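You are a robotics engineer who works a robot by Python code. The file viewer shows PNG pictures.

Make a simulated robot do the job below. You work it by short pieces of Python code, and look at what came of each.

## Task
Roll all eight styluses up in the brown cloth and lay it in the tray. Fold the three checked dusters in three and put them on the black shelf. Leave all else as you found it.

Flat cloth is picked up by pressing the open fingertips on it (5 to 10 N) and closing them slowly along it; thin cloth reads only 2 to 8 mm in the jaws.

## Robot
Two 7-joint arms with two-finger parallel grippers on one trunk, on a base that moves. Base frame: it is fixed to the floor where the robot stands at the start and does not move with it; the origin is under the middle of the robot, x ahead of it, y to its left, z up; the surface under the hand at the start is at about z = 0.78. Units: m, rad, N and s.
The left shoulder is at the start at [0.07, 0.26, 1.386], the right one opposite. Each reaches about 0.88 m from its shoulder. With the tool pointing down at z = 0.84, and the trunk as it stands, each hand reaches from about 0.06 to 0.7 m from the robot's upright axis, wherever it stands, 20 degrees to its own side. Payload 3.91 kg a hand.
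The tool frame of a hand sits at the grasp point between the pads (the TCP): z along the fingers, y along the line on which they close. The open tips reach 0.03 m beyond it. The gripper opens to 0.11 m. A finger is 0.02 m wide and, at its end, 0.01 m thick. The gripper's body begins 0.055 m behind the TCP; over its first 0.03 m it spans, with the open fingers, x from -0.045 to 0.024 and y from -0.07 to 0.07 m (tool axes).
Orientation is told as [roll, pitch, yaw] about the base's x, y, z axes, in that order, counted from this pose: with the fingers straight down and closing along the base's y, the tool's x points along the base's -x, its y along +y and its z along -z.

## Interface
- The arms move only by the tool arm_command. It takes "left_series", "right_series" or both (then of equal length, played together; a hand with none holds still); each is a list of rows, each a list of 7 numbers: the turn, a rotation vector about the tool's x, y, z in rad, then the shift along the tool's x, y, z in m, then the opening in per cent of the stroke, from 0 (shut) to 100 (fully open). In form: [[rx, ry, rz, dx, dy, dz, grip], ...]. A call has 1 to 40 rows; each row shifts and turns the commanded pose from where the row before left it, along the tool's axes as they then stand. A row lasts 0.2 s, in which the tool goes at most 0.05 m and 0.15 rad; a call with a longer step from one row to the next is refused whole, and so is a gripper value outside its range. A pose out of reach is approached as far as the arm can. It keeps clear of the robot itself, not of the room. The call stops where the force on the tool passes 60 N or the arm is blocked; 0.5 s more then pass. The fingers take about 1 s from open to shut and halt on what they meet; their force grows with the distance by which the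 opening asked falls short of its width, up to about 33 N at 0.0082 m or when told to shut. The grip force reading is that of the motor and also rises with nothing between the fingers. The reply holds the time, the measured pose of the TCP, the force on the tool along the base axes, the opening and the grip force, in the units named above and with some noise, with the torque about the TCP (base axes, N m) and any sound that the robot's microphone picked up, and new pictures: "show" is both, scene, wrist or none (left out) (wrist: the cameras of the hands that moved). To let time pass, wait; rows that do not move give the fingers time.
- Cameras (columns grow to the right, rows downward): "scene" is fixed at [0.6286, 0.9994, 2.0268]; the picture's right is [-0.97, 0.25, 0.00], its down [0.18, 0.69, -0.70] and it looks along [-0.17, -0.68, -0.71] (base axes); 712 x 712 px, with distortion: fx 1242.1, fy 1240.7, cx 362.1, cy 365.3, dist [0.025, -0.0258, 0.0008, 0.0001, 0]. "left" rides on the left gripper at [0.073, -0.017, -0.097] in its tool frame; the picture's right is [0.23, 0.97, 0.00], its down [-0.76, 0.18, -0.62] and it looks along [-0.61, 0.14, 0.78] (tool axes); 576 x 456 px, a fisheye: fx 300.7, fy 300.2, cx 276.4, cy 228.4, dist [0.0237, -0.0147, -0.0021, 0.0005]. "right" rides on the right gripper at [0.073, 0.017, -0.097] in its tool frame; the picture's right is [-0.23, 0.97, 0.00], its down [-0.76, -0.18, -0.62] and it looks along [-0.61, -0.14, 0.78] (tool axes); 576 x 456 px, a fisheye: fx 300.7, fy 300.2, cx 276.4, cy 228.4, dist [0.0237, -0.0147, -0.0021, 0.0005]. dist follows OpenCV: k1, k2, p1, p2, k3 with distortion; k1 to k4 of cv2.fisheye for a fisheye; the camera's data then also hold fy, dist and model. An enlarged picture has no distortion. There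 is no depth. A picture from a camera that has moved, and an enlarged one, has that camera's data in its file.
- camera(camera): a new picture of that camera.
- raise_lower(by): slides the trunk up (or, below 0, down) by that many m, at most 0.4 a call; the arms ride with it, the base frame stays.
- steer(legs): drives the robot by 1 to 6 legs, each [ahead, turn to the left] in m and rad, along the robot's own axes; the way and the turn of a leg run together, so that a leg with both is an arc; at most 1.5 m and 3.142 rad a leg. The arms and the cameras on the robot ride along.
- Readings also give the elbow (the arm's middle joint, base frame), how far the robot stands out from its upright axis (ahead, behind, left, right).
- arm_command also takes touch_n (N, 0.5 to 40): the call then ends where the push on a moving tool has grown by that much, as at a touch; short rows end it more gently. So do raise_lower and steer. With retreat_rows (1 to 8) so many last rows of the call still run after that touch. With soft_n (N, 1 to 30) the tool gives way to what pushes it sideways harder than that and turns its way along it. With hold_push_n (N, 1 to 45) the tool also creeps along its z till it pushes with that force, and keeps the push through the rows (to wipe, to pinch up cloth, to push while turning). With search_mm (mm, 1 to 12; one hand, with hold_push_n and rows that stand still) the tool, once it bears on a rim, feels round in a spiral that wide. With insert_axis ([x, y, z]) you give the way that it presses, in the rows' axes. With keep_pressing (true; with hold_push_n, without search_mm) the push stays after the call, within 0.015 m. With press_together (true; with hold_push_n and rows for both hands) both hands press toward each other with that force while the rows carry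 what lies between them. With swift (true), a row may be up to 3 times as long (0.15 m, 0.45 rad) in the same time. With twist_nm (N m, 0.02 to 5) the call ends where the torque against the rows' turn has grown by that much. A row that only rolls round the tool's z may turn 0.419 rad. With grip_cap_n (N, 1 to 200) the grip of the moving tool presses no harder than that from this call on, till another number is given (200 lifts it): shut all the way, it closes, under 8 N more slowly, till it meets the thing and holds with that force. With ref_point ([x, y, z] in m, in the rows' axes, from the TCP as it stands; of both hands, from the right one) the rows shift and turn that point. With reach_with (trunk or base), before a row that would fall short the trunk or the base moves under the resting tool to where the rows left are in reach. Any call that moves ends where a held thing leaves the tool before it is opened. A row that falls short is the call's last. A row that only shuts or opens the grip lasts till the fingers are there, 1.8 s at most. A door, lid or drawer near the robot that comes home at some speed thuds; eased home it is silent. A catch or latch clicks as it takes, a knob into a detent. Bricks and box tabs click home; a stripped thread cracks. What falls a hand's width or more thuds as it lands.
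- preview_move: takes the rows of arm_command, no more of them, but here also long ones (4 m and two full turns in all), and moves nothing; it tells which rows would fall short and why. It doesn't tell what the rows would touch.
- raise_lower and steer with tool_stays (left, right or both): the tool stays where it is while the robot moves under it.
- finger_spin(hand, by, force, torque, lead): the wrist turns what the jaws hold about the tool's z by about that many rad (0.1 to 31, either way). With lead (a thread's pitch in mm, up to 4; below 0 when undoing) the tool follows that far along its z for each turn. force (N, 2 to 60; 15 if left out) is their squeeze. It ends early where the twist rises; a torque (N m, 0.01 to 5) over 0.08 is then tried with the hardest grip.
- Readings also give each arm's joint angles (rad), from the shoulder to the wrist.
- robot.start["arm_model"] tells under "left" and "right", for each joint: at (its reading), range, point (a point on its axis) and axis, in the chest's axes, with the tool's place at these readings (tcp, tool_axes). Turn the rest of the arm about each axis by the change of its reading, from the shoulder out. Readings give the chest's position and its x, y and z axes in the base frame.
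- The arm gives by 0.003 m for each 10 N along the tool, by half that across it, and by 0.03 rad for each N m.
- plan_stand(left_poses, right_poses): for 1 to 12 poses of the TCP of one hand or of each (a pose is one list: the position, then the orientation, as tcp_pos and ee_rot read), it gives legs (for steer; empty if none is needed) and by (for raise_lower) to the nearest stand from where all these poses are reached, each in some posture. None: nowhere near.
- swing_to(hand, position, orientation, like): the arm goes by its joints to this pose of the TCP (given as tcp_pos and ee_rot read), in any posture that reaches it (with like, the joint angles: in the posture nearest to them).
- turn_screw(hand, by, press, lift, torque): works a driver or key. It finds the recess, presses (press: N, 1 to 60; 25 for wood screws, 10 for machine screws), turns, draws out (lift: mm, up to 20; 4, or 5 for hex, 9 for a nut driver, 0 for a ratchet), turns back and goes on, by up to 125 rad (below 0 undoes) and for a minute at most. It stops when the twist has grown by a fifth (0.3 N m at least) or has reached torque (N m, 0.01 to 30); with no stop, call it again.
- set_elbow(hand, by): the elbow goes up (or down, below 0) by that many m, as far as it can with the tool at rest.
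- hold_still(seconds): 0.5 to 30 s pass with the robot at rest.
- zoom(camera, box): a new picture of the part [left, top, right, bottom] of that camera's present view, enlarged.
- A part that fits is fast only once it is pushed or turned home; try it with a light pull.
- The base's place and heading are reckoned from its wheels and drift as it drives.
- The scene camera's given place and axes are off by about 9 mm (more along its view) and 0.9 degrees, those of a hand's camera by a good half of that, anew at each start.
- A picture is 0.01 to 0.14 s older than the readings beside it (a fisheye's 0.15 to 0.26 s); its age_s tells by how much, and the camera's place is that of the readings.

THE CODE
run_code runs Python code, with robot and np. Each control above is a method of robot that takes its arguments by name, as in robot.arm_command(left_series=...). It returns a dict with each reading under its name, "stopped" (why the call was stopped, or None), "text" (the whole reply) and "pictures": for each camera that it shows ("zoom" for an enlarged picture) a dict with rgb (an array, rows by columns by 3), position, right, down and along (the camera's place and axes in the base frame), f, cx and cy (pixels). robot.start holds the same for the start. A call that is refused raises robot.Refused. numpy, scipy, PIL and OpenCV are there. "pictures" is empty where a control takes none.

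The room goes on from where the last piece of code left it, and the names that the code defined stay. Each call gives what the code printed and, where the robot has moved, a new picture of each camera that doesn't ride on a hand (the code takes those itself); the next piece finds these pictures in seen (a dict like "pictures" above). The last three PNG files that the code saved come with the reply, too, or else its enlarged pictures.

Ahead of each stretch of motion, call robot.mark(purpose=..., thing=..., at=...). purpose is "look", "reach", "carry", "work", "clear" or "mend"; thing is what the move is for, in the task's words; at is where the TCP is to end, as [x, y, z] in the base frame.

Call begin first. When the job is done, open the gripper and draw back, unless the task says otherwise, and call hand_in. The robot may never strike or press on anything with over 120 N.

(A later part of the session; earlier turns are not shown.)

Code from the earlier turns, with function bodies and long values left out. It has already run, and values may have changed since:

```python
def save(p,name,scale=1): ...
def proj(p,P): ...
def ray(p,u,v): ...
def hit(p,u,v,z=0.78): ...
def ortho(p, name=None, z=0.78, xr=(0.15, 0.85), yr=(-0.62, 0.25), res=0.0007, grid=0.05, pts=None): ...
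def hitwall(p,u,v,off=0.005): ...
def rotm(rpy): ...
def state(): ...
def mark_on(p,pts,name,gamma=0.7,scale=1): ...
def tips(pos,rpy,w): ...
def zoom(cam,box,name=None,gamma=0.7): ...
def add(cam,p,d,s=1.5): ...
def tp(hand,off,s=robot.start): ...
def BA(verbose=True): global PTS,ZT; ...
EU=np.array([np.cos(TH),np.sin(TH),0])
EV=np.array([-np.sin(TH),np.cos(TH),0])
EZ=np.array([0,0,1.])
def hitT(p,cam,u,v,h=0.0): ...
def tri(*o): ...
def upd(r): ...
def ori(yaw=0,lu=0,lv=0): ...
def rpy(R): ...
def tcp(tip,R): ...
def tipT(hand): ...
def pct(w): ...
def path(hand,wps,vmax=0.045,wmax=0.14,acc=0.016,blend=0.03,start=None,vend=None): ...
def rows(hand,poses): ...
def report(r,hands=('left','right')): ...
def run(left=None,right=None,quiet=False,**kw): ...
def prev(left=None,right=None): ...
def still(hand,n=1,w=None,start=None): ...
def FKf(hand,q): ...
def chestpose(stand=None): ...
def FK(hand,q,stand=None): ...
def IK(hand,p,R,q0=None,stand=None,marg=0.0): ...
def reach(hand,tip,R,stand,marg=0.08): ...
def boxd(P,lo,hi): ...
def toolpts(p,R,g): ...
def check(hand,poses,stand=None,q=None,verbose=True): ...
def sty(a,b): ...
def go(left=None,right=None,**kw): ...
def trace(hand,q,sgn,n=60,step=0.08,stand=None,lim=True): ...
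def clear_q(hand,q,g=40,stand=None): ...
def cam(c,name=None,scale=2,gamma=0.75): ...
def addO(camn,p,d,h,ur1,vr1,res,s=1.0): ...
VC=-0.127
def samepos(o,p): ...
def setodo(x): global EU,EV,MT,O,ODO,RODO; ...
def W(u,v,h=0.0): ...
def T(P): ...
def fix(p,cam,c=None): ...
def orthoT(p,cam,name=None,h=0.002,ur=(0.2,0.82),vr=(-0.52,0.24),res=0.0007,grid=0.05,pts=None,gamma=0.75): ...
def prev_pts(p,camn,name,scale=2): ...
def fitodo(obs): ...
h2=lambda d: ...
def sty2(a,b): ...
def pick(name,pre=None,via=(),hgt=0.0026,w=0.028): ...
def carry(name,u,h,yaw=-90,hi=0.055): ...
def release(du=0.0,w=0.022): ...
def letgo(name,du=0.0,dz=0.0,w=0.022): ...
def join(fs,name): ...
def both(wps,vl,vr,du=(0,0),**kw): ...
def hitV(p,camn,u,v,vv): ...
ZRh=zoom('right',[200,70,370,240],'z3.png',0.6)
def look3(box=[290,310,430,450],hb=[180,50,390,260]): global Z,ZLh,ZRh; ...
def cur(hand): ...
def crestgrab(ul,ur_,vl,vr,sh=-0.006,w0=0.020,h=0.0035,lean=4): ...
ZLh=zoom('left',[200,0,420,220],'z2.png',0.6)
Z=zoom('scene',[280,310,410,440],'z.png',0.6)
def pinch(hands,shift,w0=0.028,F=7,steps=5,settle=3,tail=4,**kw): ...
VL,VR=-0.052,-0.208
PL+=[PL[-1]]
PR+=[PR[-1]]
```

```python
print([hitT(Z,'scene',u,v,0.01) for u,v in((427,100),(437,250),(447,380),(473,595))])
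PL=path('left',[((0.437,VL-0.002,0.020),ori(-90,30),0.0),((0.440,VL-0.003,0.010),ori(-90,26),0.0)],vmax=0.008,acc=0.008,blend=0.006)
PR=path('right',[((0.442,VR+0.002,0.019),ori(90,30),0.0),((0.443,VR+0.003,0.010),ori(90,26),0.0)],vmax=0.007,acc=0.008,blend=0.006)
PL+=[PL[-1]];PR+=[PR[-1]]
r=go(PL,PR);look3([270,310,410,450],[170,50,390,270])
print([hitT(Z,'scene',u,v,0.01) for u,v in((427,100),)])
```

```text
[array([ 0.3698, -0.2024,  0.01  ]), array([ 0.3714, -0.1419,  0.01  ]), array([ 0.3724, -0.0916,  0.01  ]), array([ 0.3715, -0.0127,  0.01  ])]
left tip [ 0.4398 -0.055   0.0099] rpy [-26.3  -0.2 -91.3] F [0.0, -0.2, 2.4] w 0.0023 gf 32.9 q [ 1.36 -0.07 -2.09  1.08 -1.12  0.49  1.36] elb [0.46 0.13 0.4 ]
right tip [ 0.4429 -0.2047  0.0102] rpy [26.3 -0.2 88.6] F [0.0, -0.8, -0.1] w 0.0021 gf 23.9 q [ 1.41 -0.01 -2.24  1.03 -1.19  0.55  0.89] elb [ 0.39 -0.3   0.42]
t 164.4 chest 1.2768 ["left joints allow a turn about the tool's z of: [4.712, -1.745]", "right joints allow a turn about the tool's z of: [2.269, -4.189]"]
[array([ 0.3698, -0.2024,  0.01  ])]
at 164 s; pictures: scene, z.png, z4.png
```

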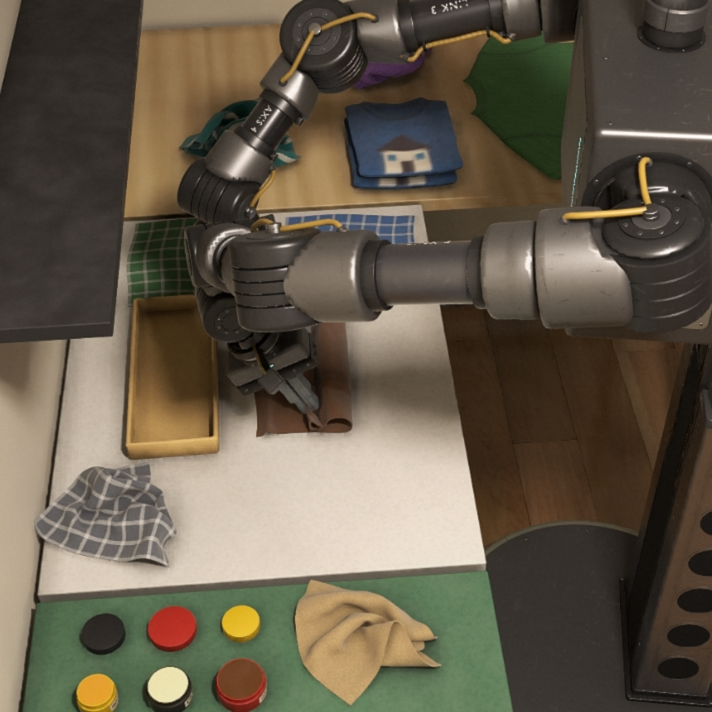

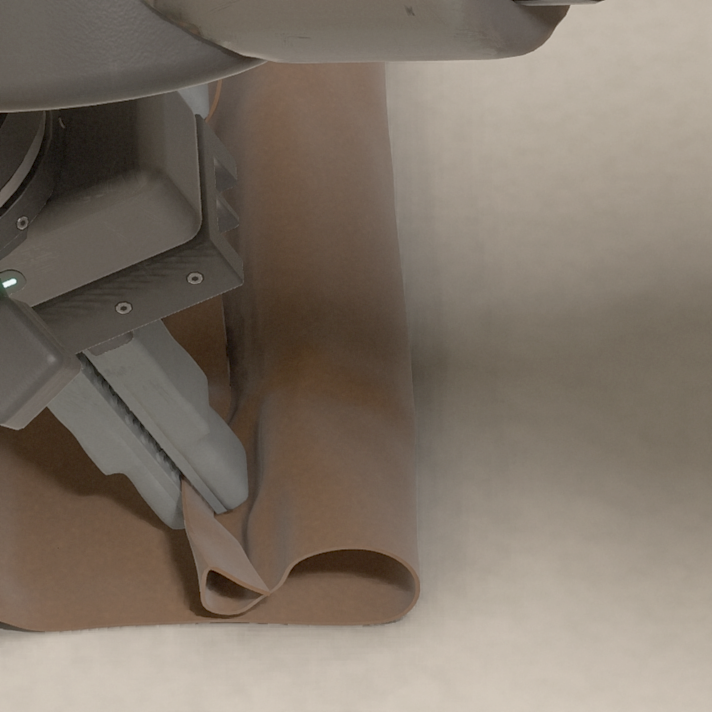

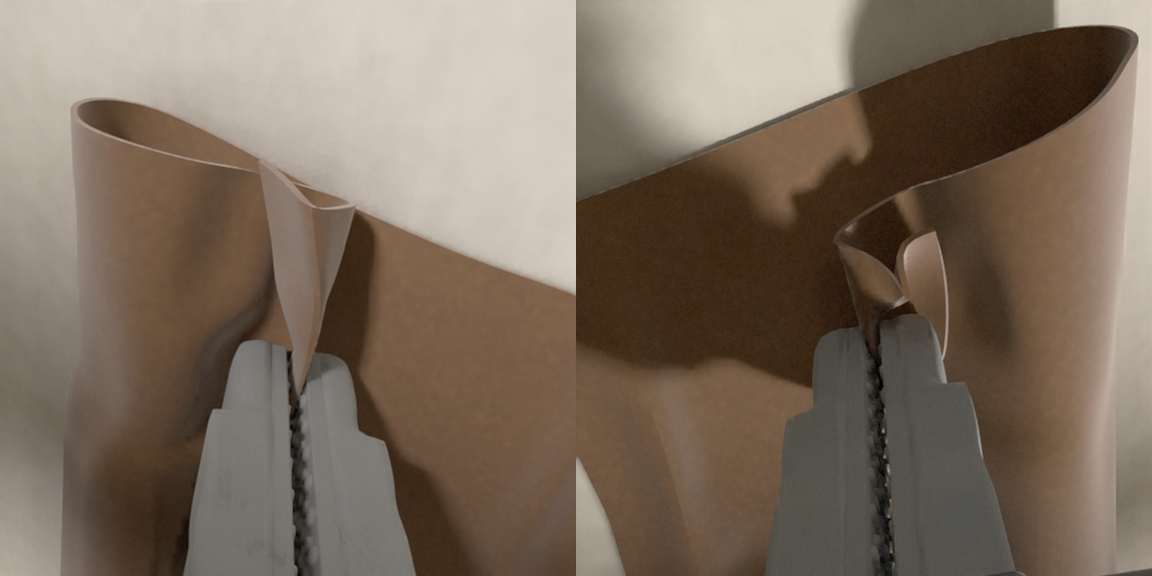

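```python
vl,vr=VL-0.003,VR+0.003
PL=path('left',[((0.447,vl,0.011),ori(-90,20),0.016)],vmax=0.005,acc=0.01);PR=path('right',[((0.450,vr,0.011),ori(90,20),0.016)],vmax=0.005,acc=0.01)
PL+=[PL[-1]];PR+=[PR[-1]]
VL,VR=-0.048,-0.207
PL+=path('left',[((0.460,vl,0.04),ori(-90,14),0.02),((0.502,VL,0.04),ori(-90),0.028),((0.502,VL,0.02),ori(-90),0.028)],start=PL[-1],vmax=0.03,blend=0.012)
PR+=path('right',[((0.462,vr,0.04),ori(90,14),0.02),((0.494,VR,0.04),ori(90),0.028),((0.494,VR,0.02),ori(90),0.028)],start=PR[-1],vmax=0.03,blend=0.012)
PL+=[PL[-1]]*2;PR+=[PR[-1]]*2
robot.mark(purpose='reach',thing='brown cloth',at=[float(x) for x in tcp((0.502,VL,0.0016),ori(-90))])
r=go(PL,PR)
Z=zoom('scene',[230,300,400,470],'z.png',0.6)
L8=cam('left');R13=cam('right')
orthoT(L8,'left','ol.png',h=0.002,ur=(0.34,0.57),vr=(-0.14,0.02),res=0.0003,grid=0.01,gamma=0.6);orthoT(R13,'right','or.png',h=0.002,ur=(0.34,0.57),vr=(-0.28,-0.12),res=0.0003,grid=0.01,gamma=0.6);join(['ol.png','or.png'],'o.png')
ZLh=zoom('left',[60,30,380,350],'z2.png',0.6);ZRh=zoom('right',[190,30,510,350],'z3.png',0.6);join(['z2.png','z3.png'],'z4.png')
```

```text
left tip [ 0.5023 -0.0477  0.0206] rpy [  0.3   0.4 -91. ] F [0.1, 0.1, -0.1] w 0.0273 gf 0.0 q [ 1.45 -0.   -2.09  1.38 -1.05 -0.03  1.59] elb [0.48 0.15 0.44]
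right tip [ 0.4937 -0.2074  0.0192] rpy [ 0.1  0.2 89. ] F [0.1, 0.0, 0.1] w 0.0276 gf 0.0 q [ 1.48  0.17 -2.13  1.45 -0.99 -0.02  1.13] elb [ 0.39 -0.37  0.45]
t 166.6 chest 1.2761 ["left joints allow a turn about the tool's z of: [4.887, -1.571]", "right joints allow a turn about the tool's z of: [2.094, -4.363]"]
at 167 s; pictures: scene, z.png, o.png, z4.png
```

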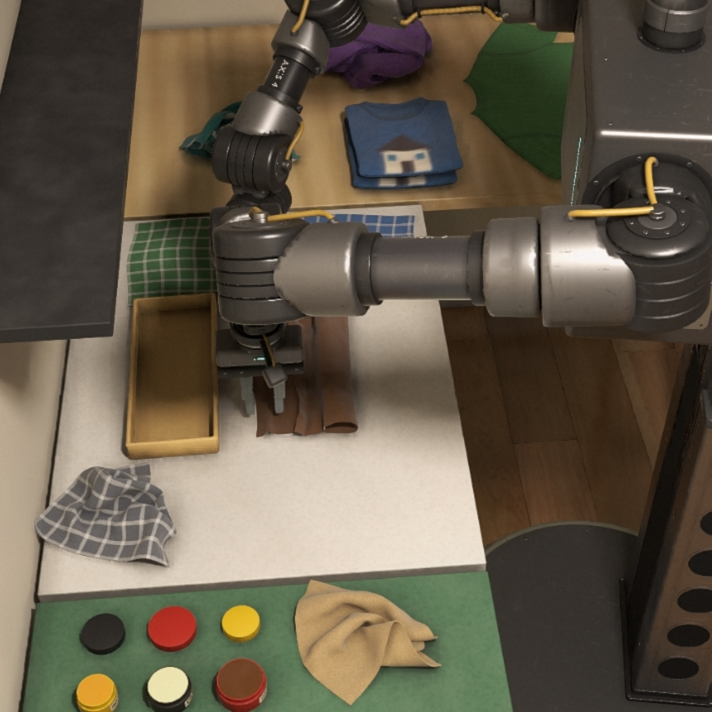

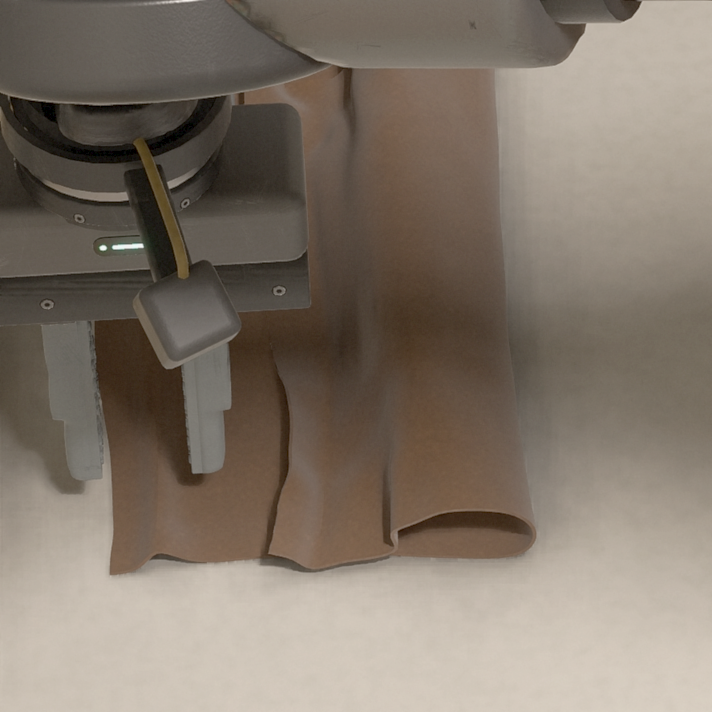

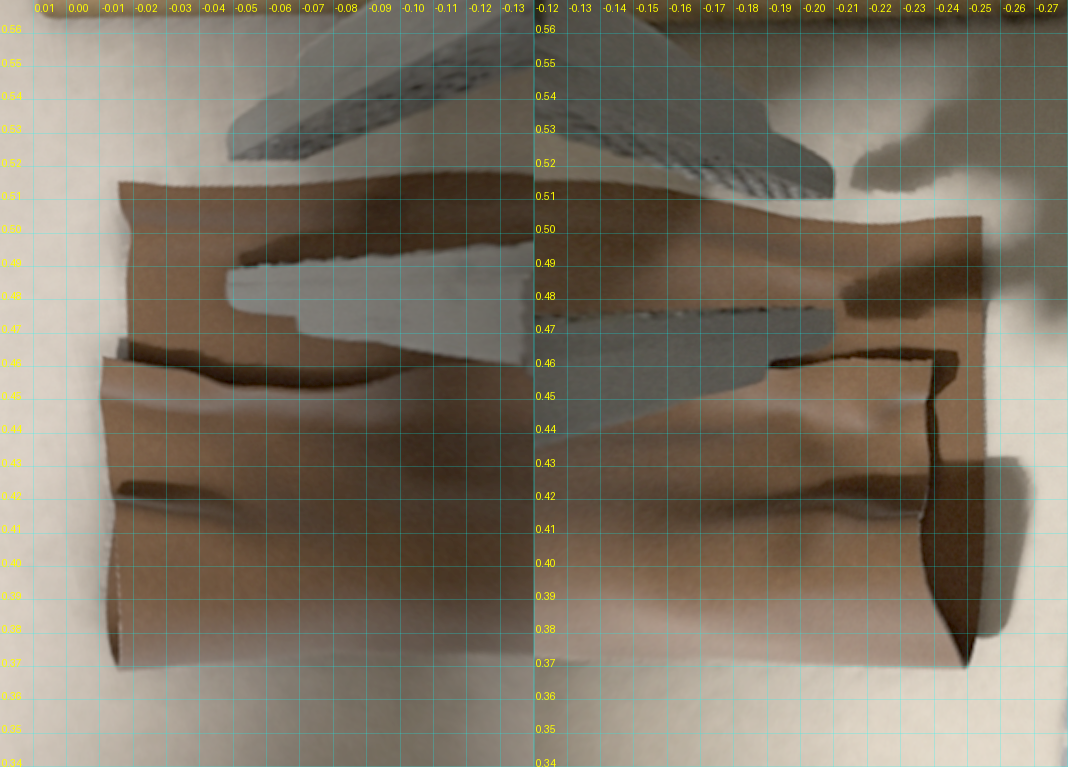

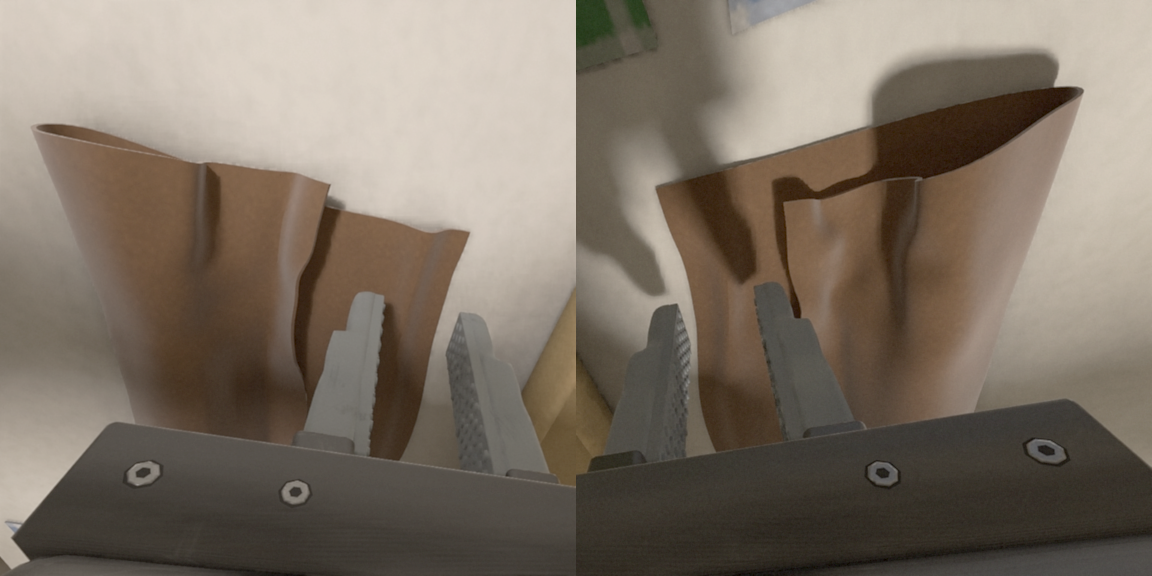

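```python
PL=path('left',[((0.497,VL,0.055),ori(-90),0.02),((0.425,VC+0.01,0.062),ori(-90),0.0),((0.420,VC,0.046),ori(-90),0.0)],vmax=0.03,blend=0.015)
PR=path('right',[((0.494,VR-0.005,0.045),ori(90),0.028),((0.492,-0.29,0.055),ori(90),0.028)],vmax=0.04,blend=0.012)
PL=still('left',1)+PL+[PL[-1]]
robot.mark(purpose='mend',thing='brown cloth',at=[float(x) for x in tcp((0.40,VC,0.036),ori(-90))])
r=go(PL,PR)
Z=zoom('scene',[260,310,400,450],'z0.png',0.6)
r=go(path('left',[((0.420,VC,0.022),ori(-90),0.0)],vmax=0.002),touch_n=0.8)
Z=zoom('scene',[260,310,400,450],'z.png',0.6);R13=cam('right','r.png',gamma=0.6)
```

```text
left tip [ 0.42   -0.1273  0.0464] rpy [ -0.1  -0.1 -91. ] F [0.1, 0.1, 0.2] w 0.0 gf 25.9 q [ 1.46 -0.19 -2.01  1.46 -1.14 -0.06  1.84] elb [0.45 0.08 0.44]
right tip [ 0.4919 -0.2897  0.0548] rpy [ 0.1  0.2 89. ] F [0.2, 0.0, -0.1] w 0.0276 gf 0.1 q [ 1.57  0.36 -2.13  1.56 -1.01  0.    1.02] elb [ 0.36 -0.44  0.48]
t 168.7 chest 1.2749 ["left joints allow a turn about the tool's z of: [5.061, -1.222]", "right joints allow a turn about the tool's z of: [2.094, -4.189]"]
STOPPED: stopped in row 6 (left hand): the force on the tool changed by as much as was asked; the commanded pose now lies on the row's line, as far along as the tool got
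left tip [ 0.4197 -0.1269  0.0379] rpy [ -0.1  -0.1 -91.3] F [0.1, -0.1, 1.0] w 0.0 gf 25.5 q [ 1.44 -0.2  -2.02  1.44 -1.13 -0.07  1.82] elb [0.45 0.08 0.44]
t 170.5 chest 1.2749 ["left joints allow a turn about the tool's z of: [5.061, -1.222]", "stopped in row 6 (left hand): the force on the tool changed by as much as was asked; the commanded pose now lies on the row's line, as far along as the tool got"]
at 170 s; pictures: scene, z0.png, z.png, r.png
```

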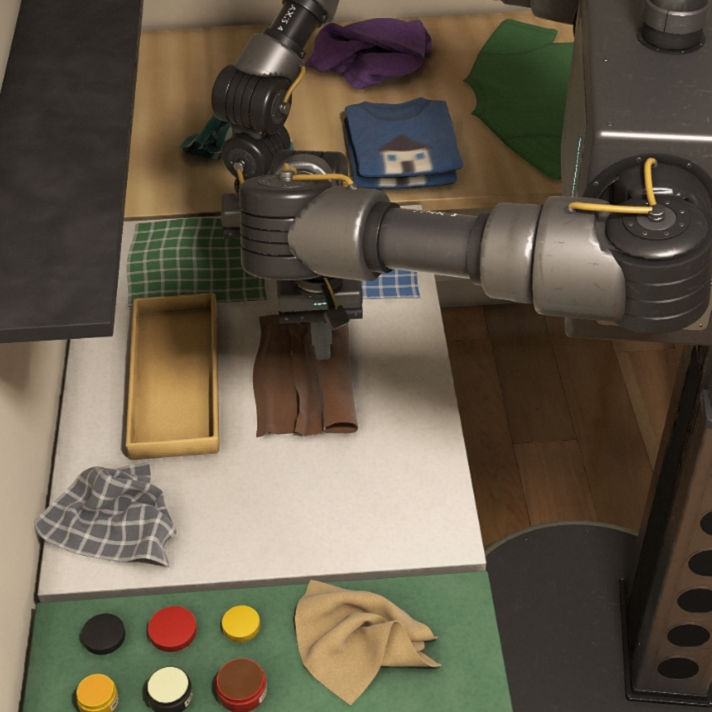

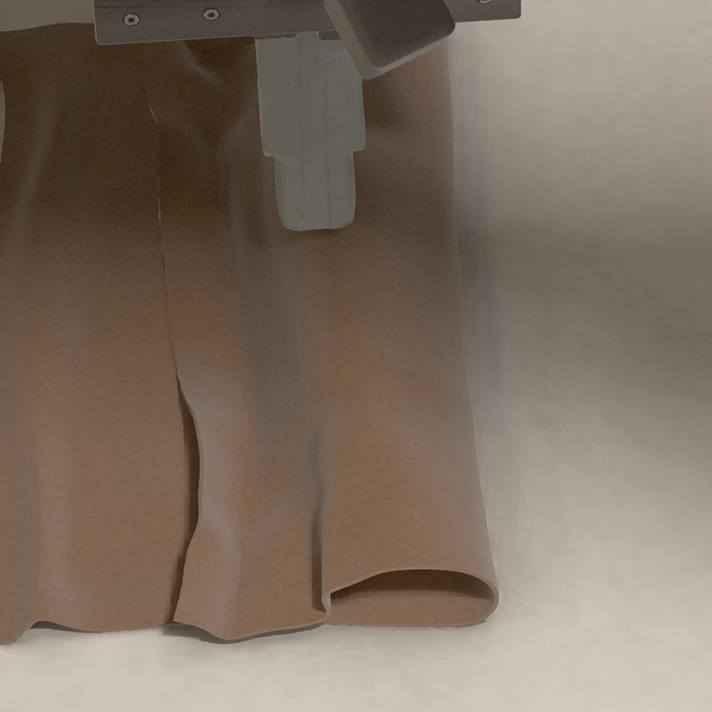

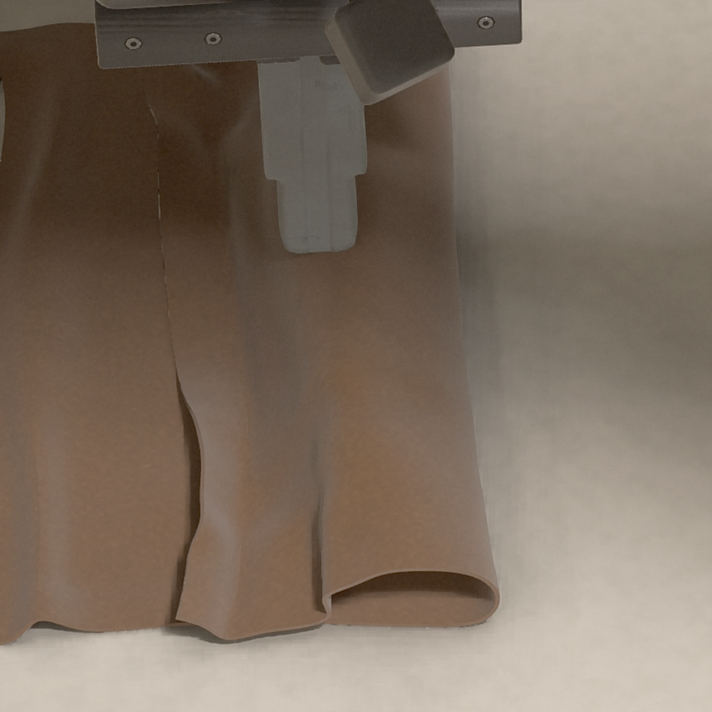

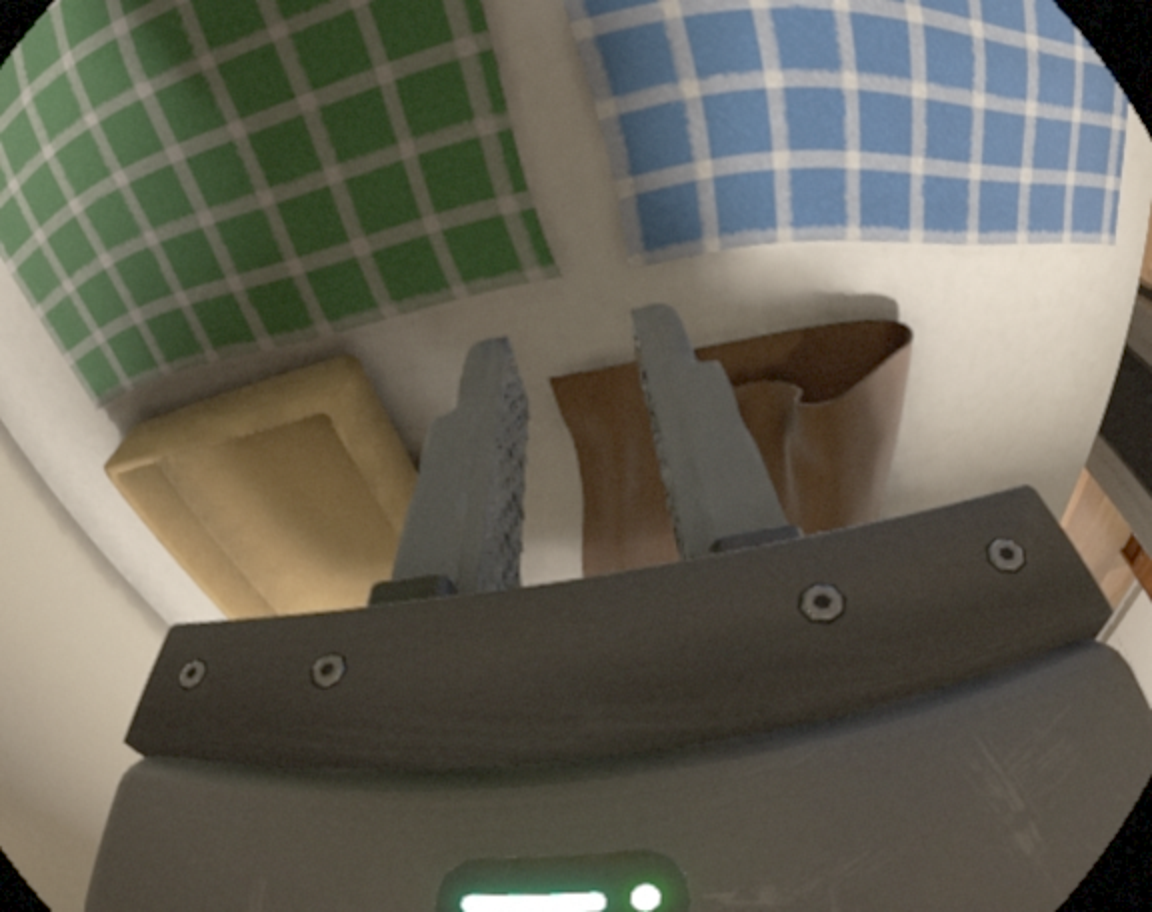

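```python
import inspect
print(tipT('left'),tipT('right'))
```

```text
[ 0.4197 -0.1269  0.0379] [ 0.4917 -0.2896  0.0548]
at 170 s; pictures: none, as the robot has not moved
```

```python
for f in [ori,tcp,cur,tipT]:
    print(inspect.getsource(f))
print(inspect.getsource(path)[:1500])
S=cam('scene','s.png',scale=2)
look3()
```

```text
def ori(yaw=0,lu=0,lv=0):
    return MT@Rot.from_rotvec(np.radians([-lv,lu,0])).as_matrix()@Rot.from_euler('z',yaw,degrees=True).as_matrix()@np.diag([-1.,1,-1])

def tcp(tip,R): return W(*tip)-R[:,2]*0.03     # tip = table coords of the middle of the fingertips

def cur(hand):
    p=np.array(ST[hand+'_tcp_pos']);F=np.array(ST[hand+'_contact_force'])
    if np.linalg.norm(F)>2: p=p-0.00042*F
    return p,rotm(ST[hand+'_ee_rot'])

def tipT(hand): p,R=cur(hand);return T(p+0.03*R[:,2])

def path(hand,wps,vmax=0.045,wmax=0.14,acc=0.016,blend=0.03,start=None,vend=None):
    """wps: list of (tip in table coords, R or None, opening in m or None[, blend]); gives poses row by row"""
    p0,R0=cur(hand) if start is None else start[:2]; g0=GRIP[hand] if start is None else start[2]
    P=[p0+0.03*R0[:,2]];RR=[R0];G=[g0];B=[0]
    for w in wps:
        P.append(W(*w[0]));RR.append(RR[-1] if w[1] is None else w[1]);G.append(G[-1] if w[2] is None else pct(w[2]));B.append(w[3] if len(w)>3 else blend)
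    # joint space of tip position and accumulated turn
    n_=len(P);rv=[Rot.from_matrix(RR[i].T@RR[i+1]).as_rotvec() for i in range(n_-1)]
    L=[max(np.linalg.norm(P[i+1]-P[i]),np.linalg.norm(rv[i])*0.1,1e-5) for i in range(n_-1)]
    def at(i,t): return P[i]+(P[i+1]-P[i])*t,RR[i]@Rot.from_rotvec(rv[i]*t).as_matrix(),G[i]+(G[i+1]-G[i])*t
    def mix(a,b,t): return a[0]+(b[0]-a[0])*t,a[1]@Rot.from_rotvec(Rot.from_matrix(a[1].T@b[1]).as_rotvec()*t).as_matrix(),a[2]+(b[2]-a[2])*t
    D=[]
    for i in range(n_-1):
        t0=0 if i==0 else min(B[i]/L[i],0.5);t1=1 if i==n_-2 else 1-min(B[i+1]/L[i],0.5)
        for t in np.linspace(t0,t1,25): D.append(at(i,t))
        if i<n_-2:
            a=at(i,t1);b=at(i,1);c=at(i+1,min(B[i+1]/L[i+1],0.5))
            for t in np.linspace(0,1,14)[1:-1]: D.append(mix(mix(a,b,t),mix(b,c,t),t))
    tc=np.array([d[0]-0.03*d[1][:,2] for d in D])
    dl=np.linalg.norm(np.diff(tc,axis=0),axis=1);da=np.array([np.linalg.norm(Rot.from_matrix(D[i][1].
at 170 s; pictures: s.png, z.png, z4.png
```

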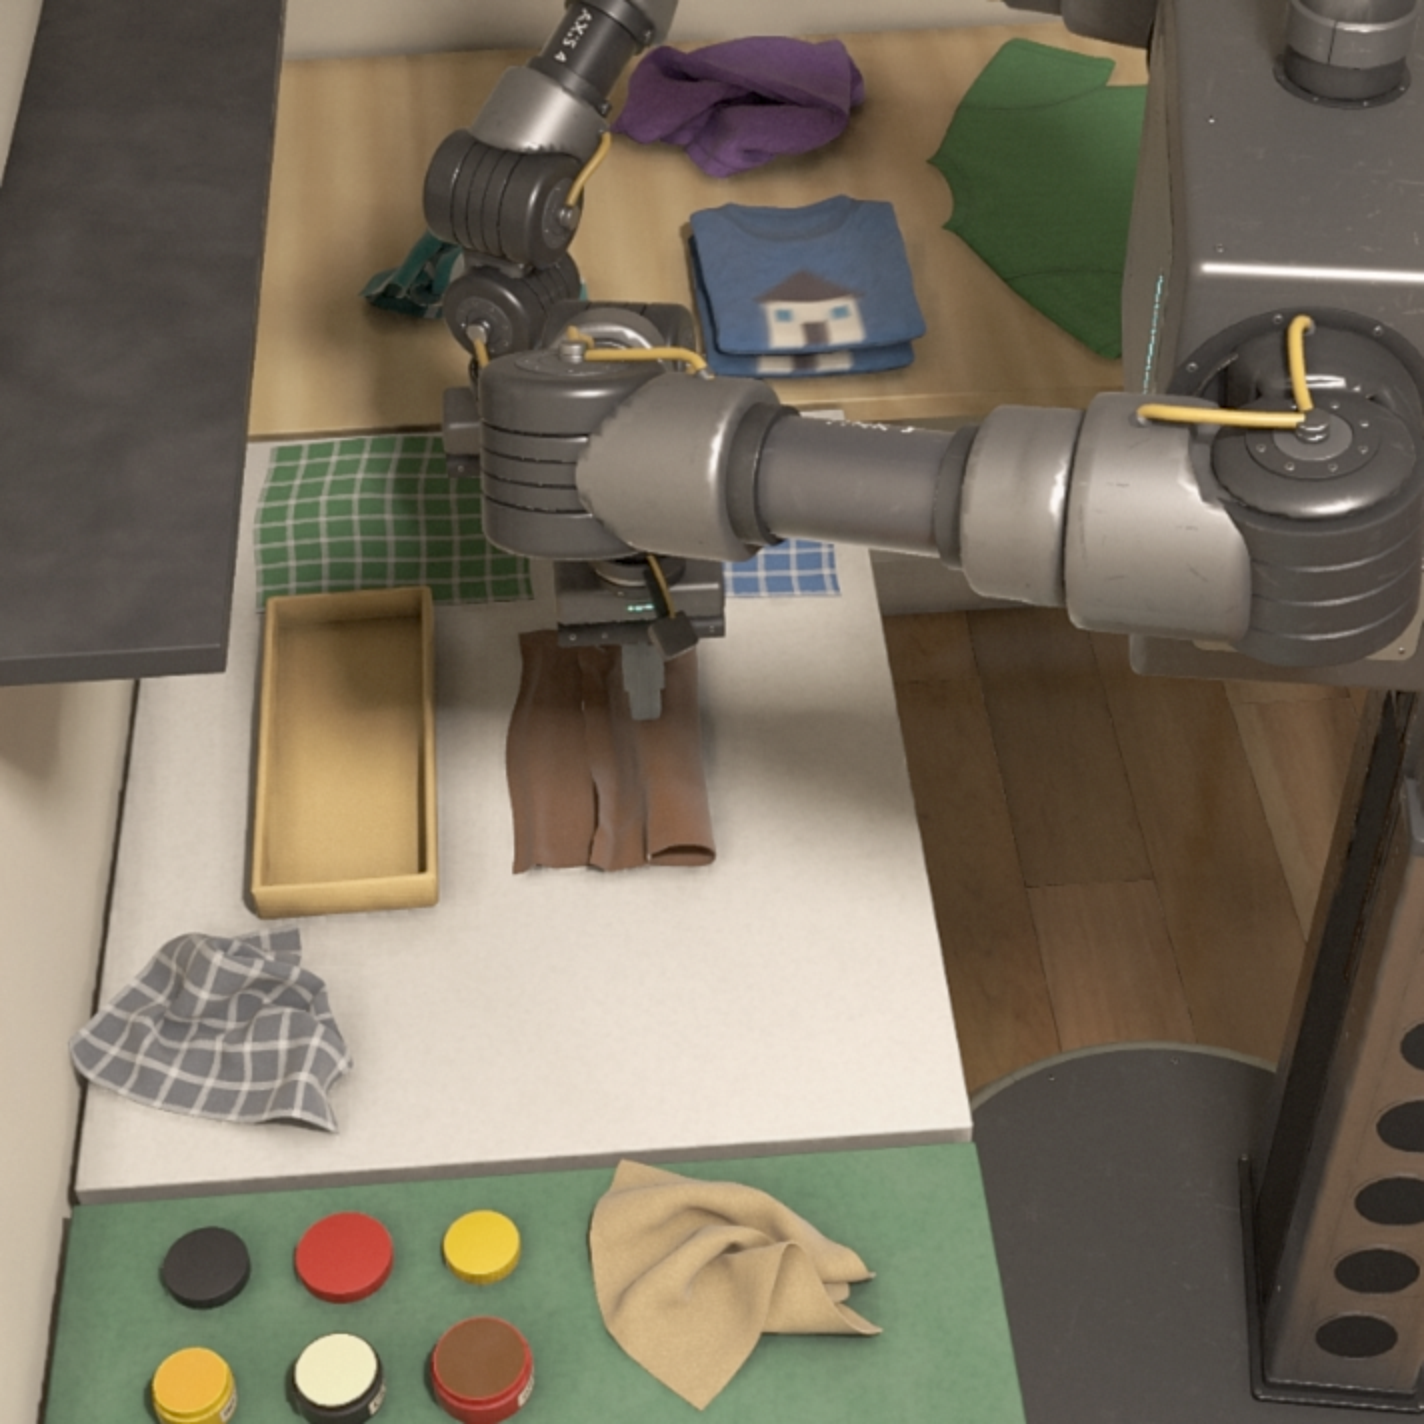

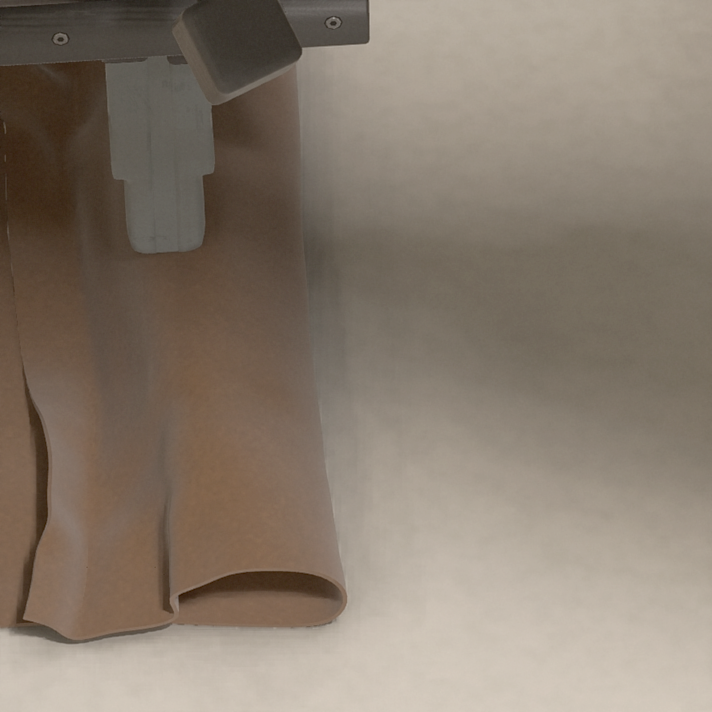

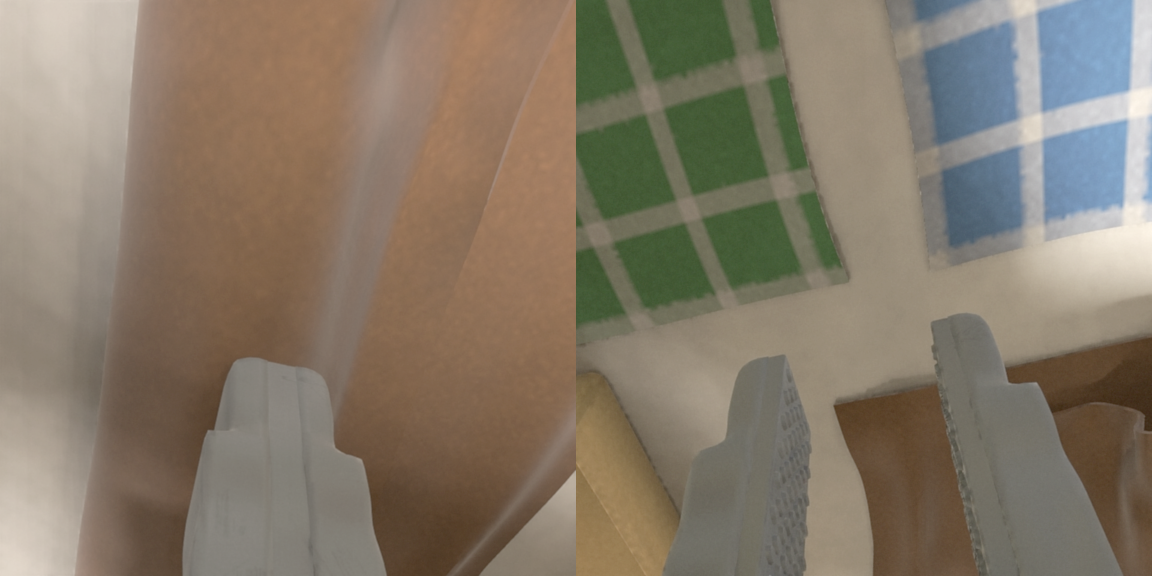

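```python
robot.mark(purpose='work',thing='brown cloth',at=list(map(float,tcp((0.400,VC,0.034),ori(-90)))))
PL=path('left',[((0.4067,VC,0.0376),ori(-90),0.0),((0.3997,VC,0.0345),ori(-90),0.0)],vmax=0.004,blend=0.003)
PL+=[PL[-1]]*2
r=go(PL,None)
Z=zoom('scene',[240,300,380,440],'z.png',0.6);ZLh=zoom('left',[150,20,450,320],'z2.png',0.6)
```

```text
left tip [ 0.3996 -0.1272  0.0345] rpy [ -0.1  -0.1 -91.3] F [0.2, -0.2, 0.5] w 0.0 gf 26.4 q [ 1.43 -0.2  -2.02  1.49 -1.14 -0.1   1.87] elb [0.45 0.08 0.43]
t 172.1 chest 1.2749 ["left joints allow a turn about the tool's z of: [5.061, -1.222]"]
at 172 s; pictures: scene, z.png, z2.png
```

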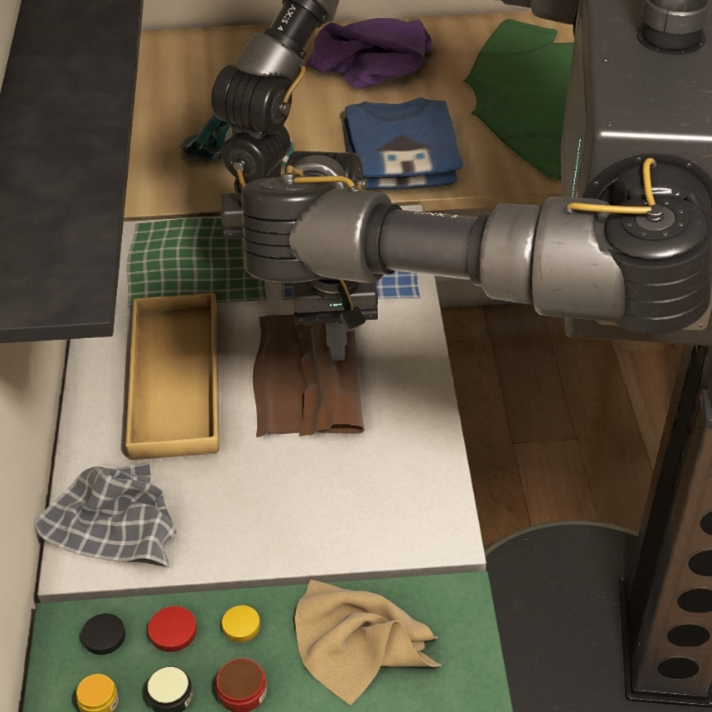

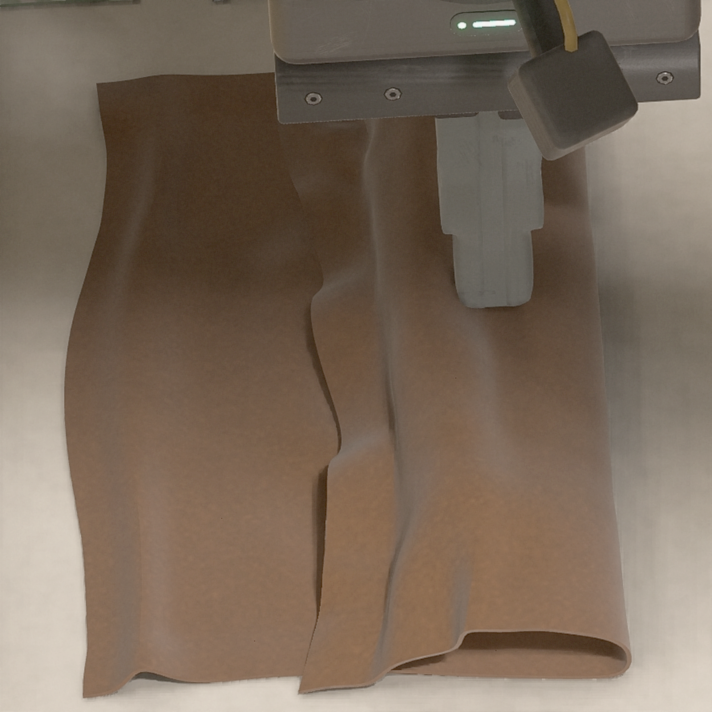

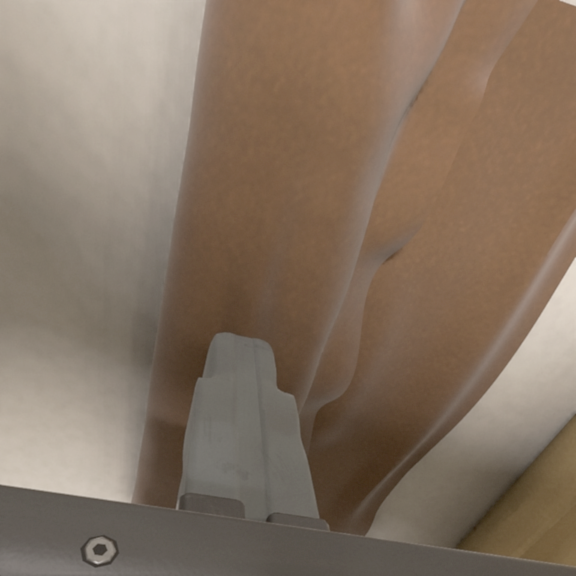

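```python
orthoT(Z,'scene','a.png',h=0.003,ur=(0.34,0.54),vr=(-0.27,0.01),res=0.0004,grid=0.02,gamma=0.6)
HL=cam('left')
orthoT(HL,'left','b.png',h=0.003,ur=(0.34,0.54),vr=(-0.27,0.01),res=0.0004,grid=0.02,gamma=0.6)
HR=cam('right')
orthoT(HR,'right','c.png',h=0.003,ur=(0.34,0.54),vr=(-0.27,0.01),res=0.0004,grid=0.02,gamma=0.6)
```

```text
at 172 s; pictures: a.png, b.png, c.png
```

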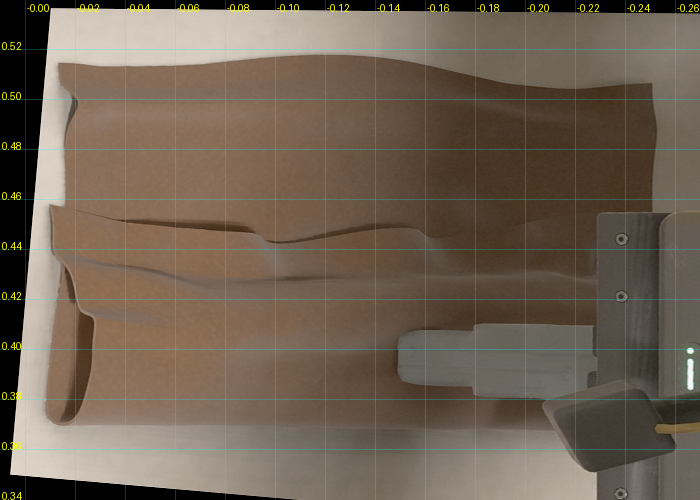

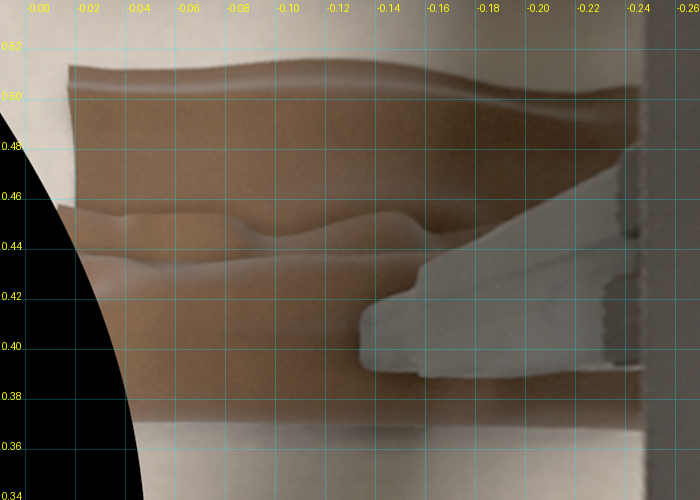

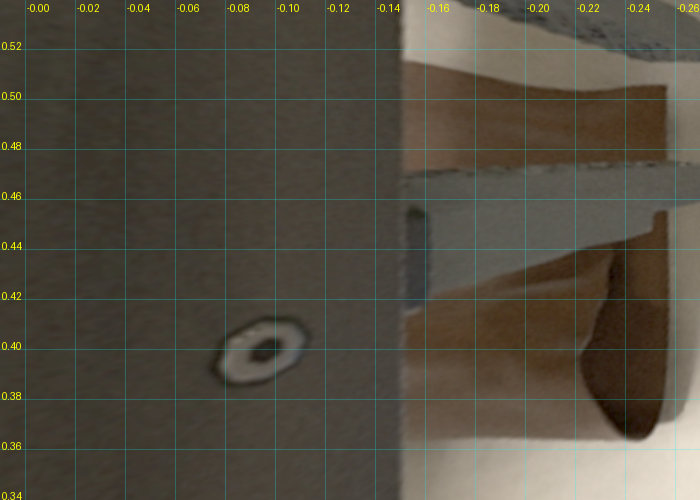

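```python
robot.mark(purpose='work',thing='brown cloth',at=list(map(float,tcp((0.388,VC,0.031),ori(-90)))))
p,R=cur('left')
PL=[(p-EZ*0.001*k,R,0.0) for k in range(1,9)]
r=go(PL,None,touch_n=0.7)
Z=zoom('scene',[240,300,380,440],'z.png',0.6)
```

```text
STOPPED: stopped in row 8 (left hand): the force on the tool changed by as much as was asked; the commanded pose now lies on the row's line, as far along as the tool got
left tip [ 0.3998 -0.1272  0.0276] rpy [ -0.1  -0.1 -91.3] F [0.1, 0.0, 0.9] w 0.0 gf 25.2 q [ 1.42 -0.21 -2.02  1.47 -1.14 -0.11  1.86] elb [0.45 0.08 0.43]
t 174.5 chest 1.2749 ["left joints allow a turn about the tool's z of: [5.061, -1.222]", "stopped in row 8 (left hand): the force on the tool changed by as much as was asked; the commanded pose now lies on the row's line, as far along as the tool got"]
at 174 s; pictures: scene, z.png
```

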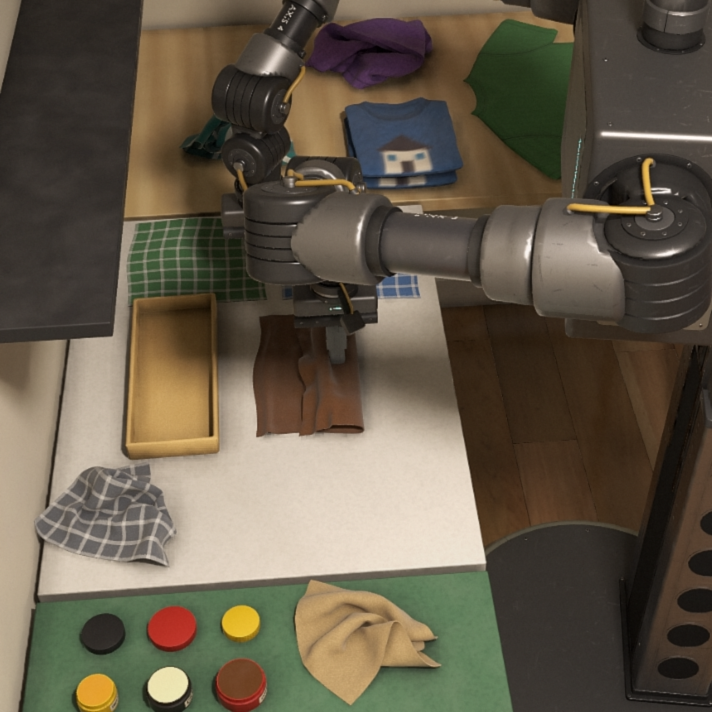

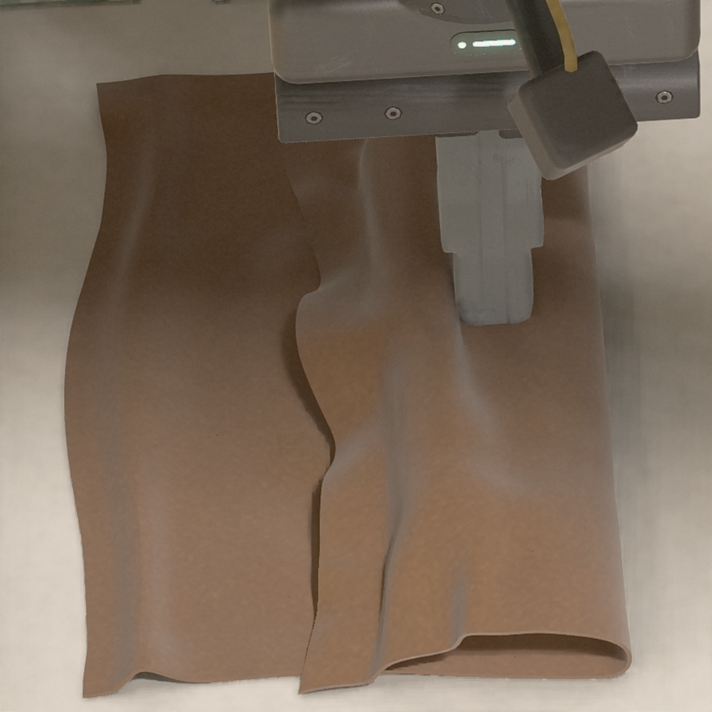

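```python
orthoT(Z,'scene','a.png',h=0.004,ur=(0.34,0.54),vr=(-0.27,0.01),res=0.0004,grid=0.02,gamma=0.6)
HL=cam('left','hl.png',gamma=0.65)
ZR=zoom('right',[250,130,480,360],'zr.png',0.5)
```

```text
at 174 s; pictures: a.png, hl.png, zr.png
```

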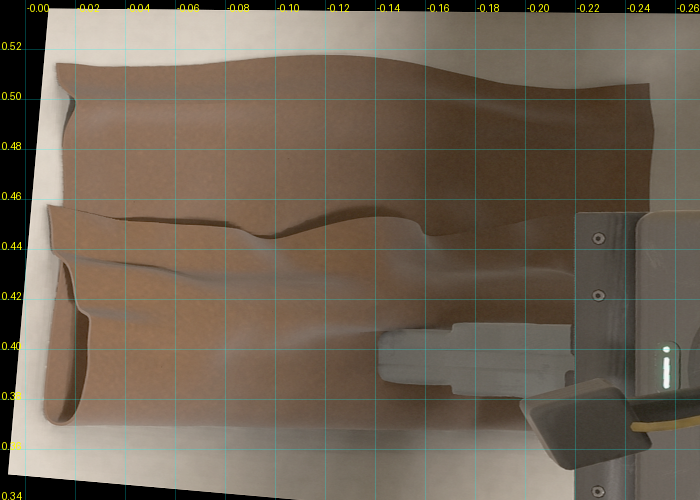

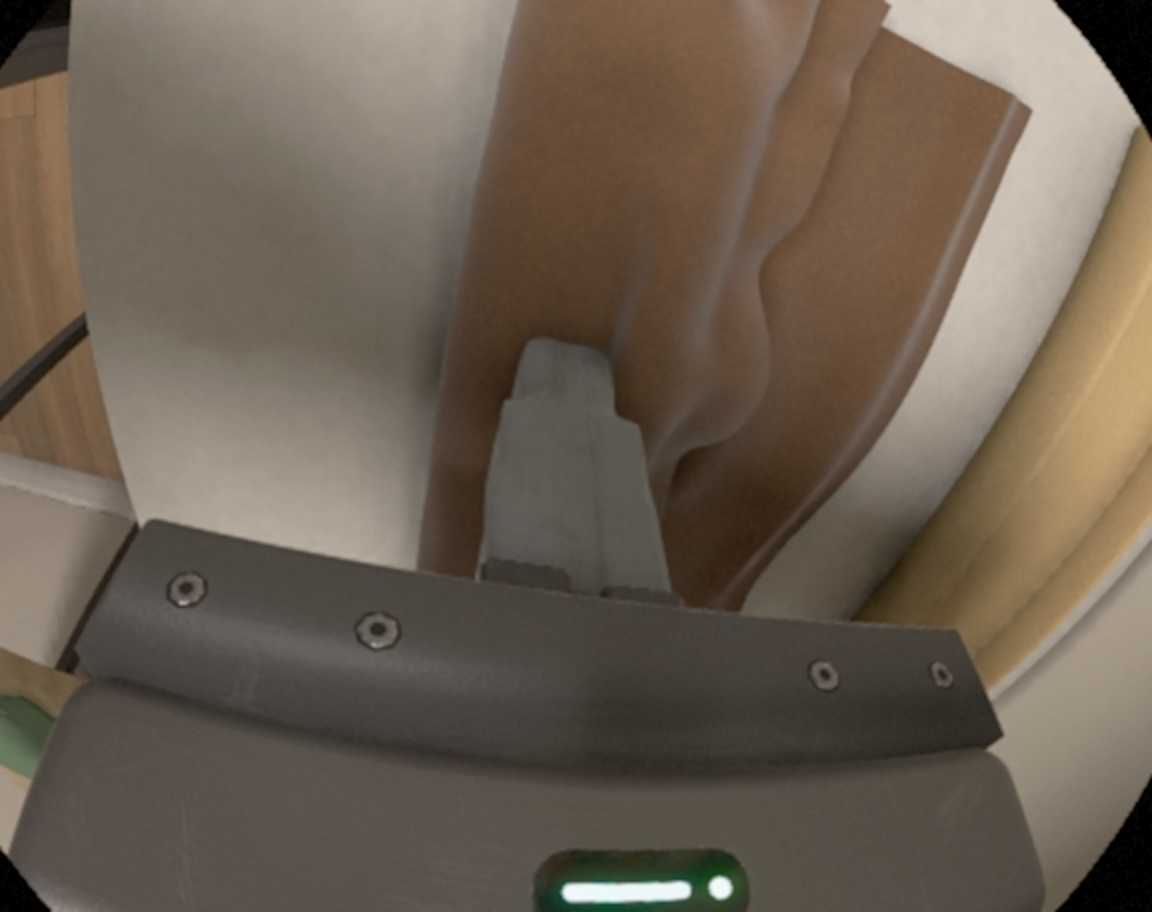

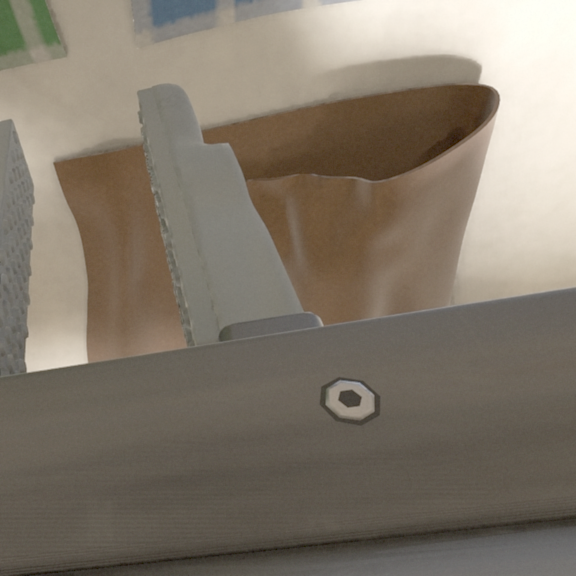

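```python
PL=path('left',[((0.3858,VC,0.0278),ori(-90),0.0)],vmax=0.004,blend=0.003)
PL+=[PL[-1]]*2
r=go(PL,None)
Z=zoom('scene',[240,300,380,440],'z.png',0.6)
HL=cam('left','hl.png',gamma=0.65)
orthoT(Z,'scene','a.png',h=0.004,ur=(0.34,0.54),vr=(-0.27,0.01),res=0.0004,grid=0.02,gamma=0.6)
```

```text
left tip [ 0.3852 -0.1269  0.0276] rpy [ -0.1  -0.1 -91.3] F [0.0, -0.2, 1.4] w 0.0 gf 25.7 q [ 1.41 -0.21 -2.02  1.51 -1.15 -0.13  1.9 ] elb [0.45 0.08 0.42]
t 175.9 chest 1.2749 ["left joints allow a turn about the tool's z of: [5.061, -1.222]"]
at 176 s; pictures: scene, z.png, hl.png, a.png
```

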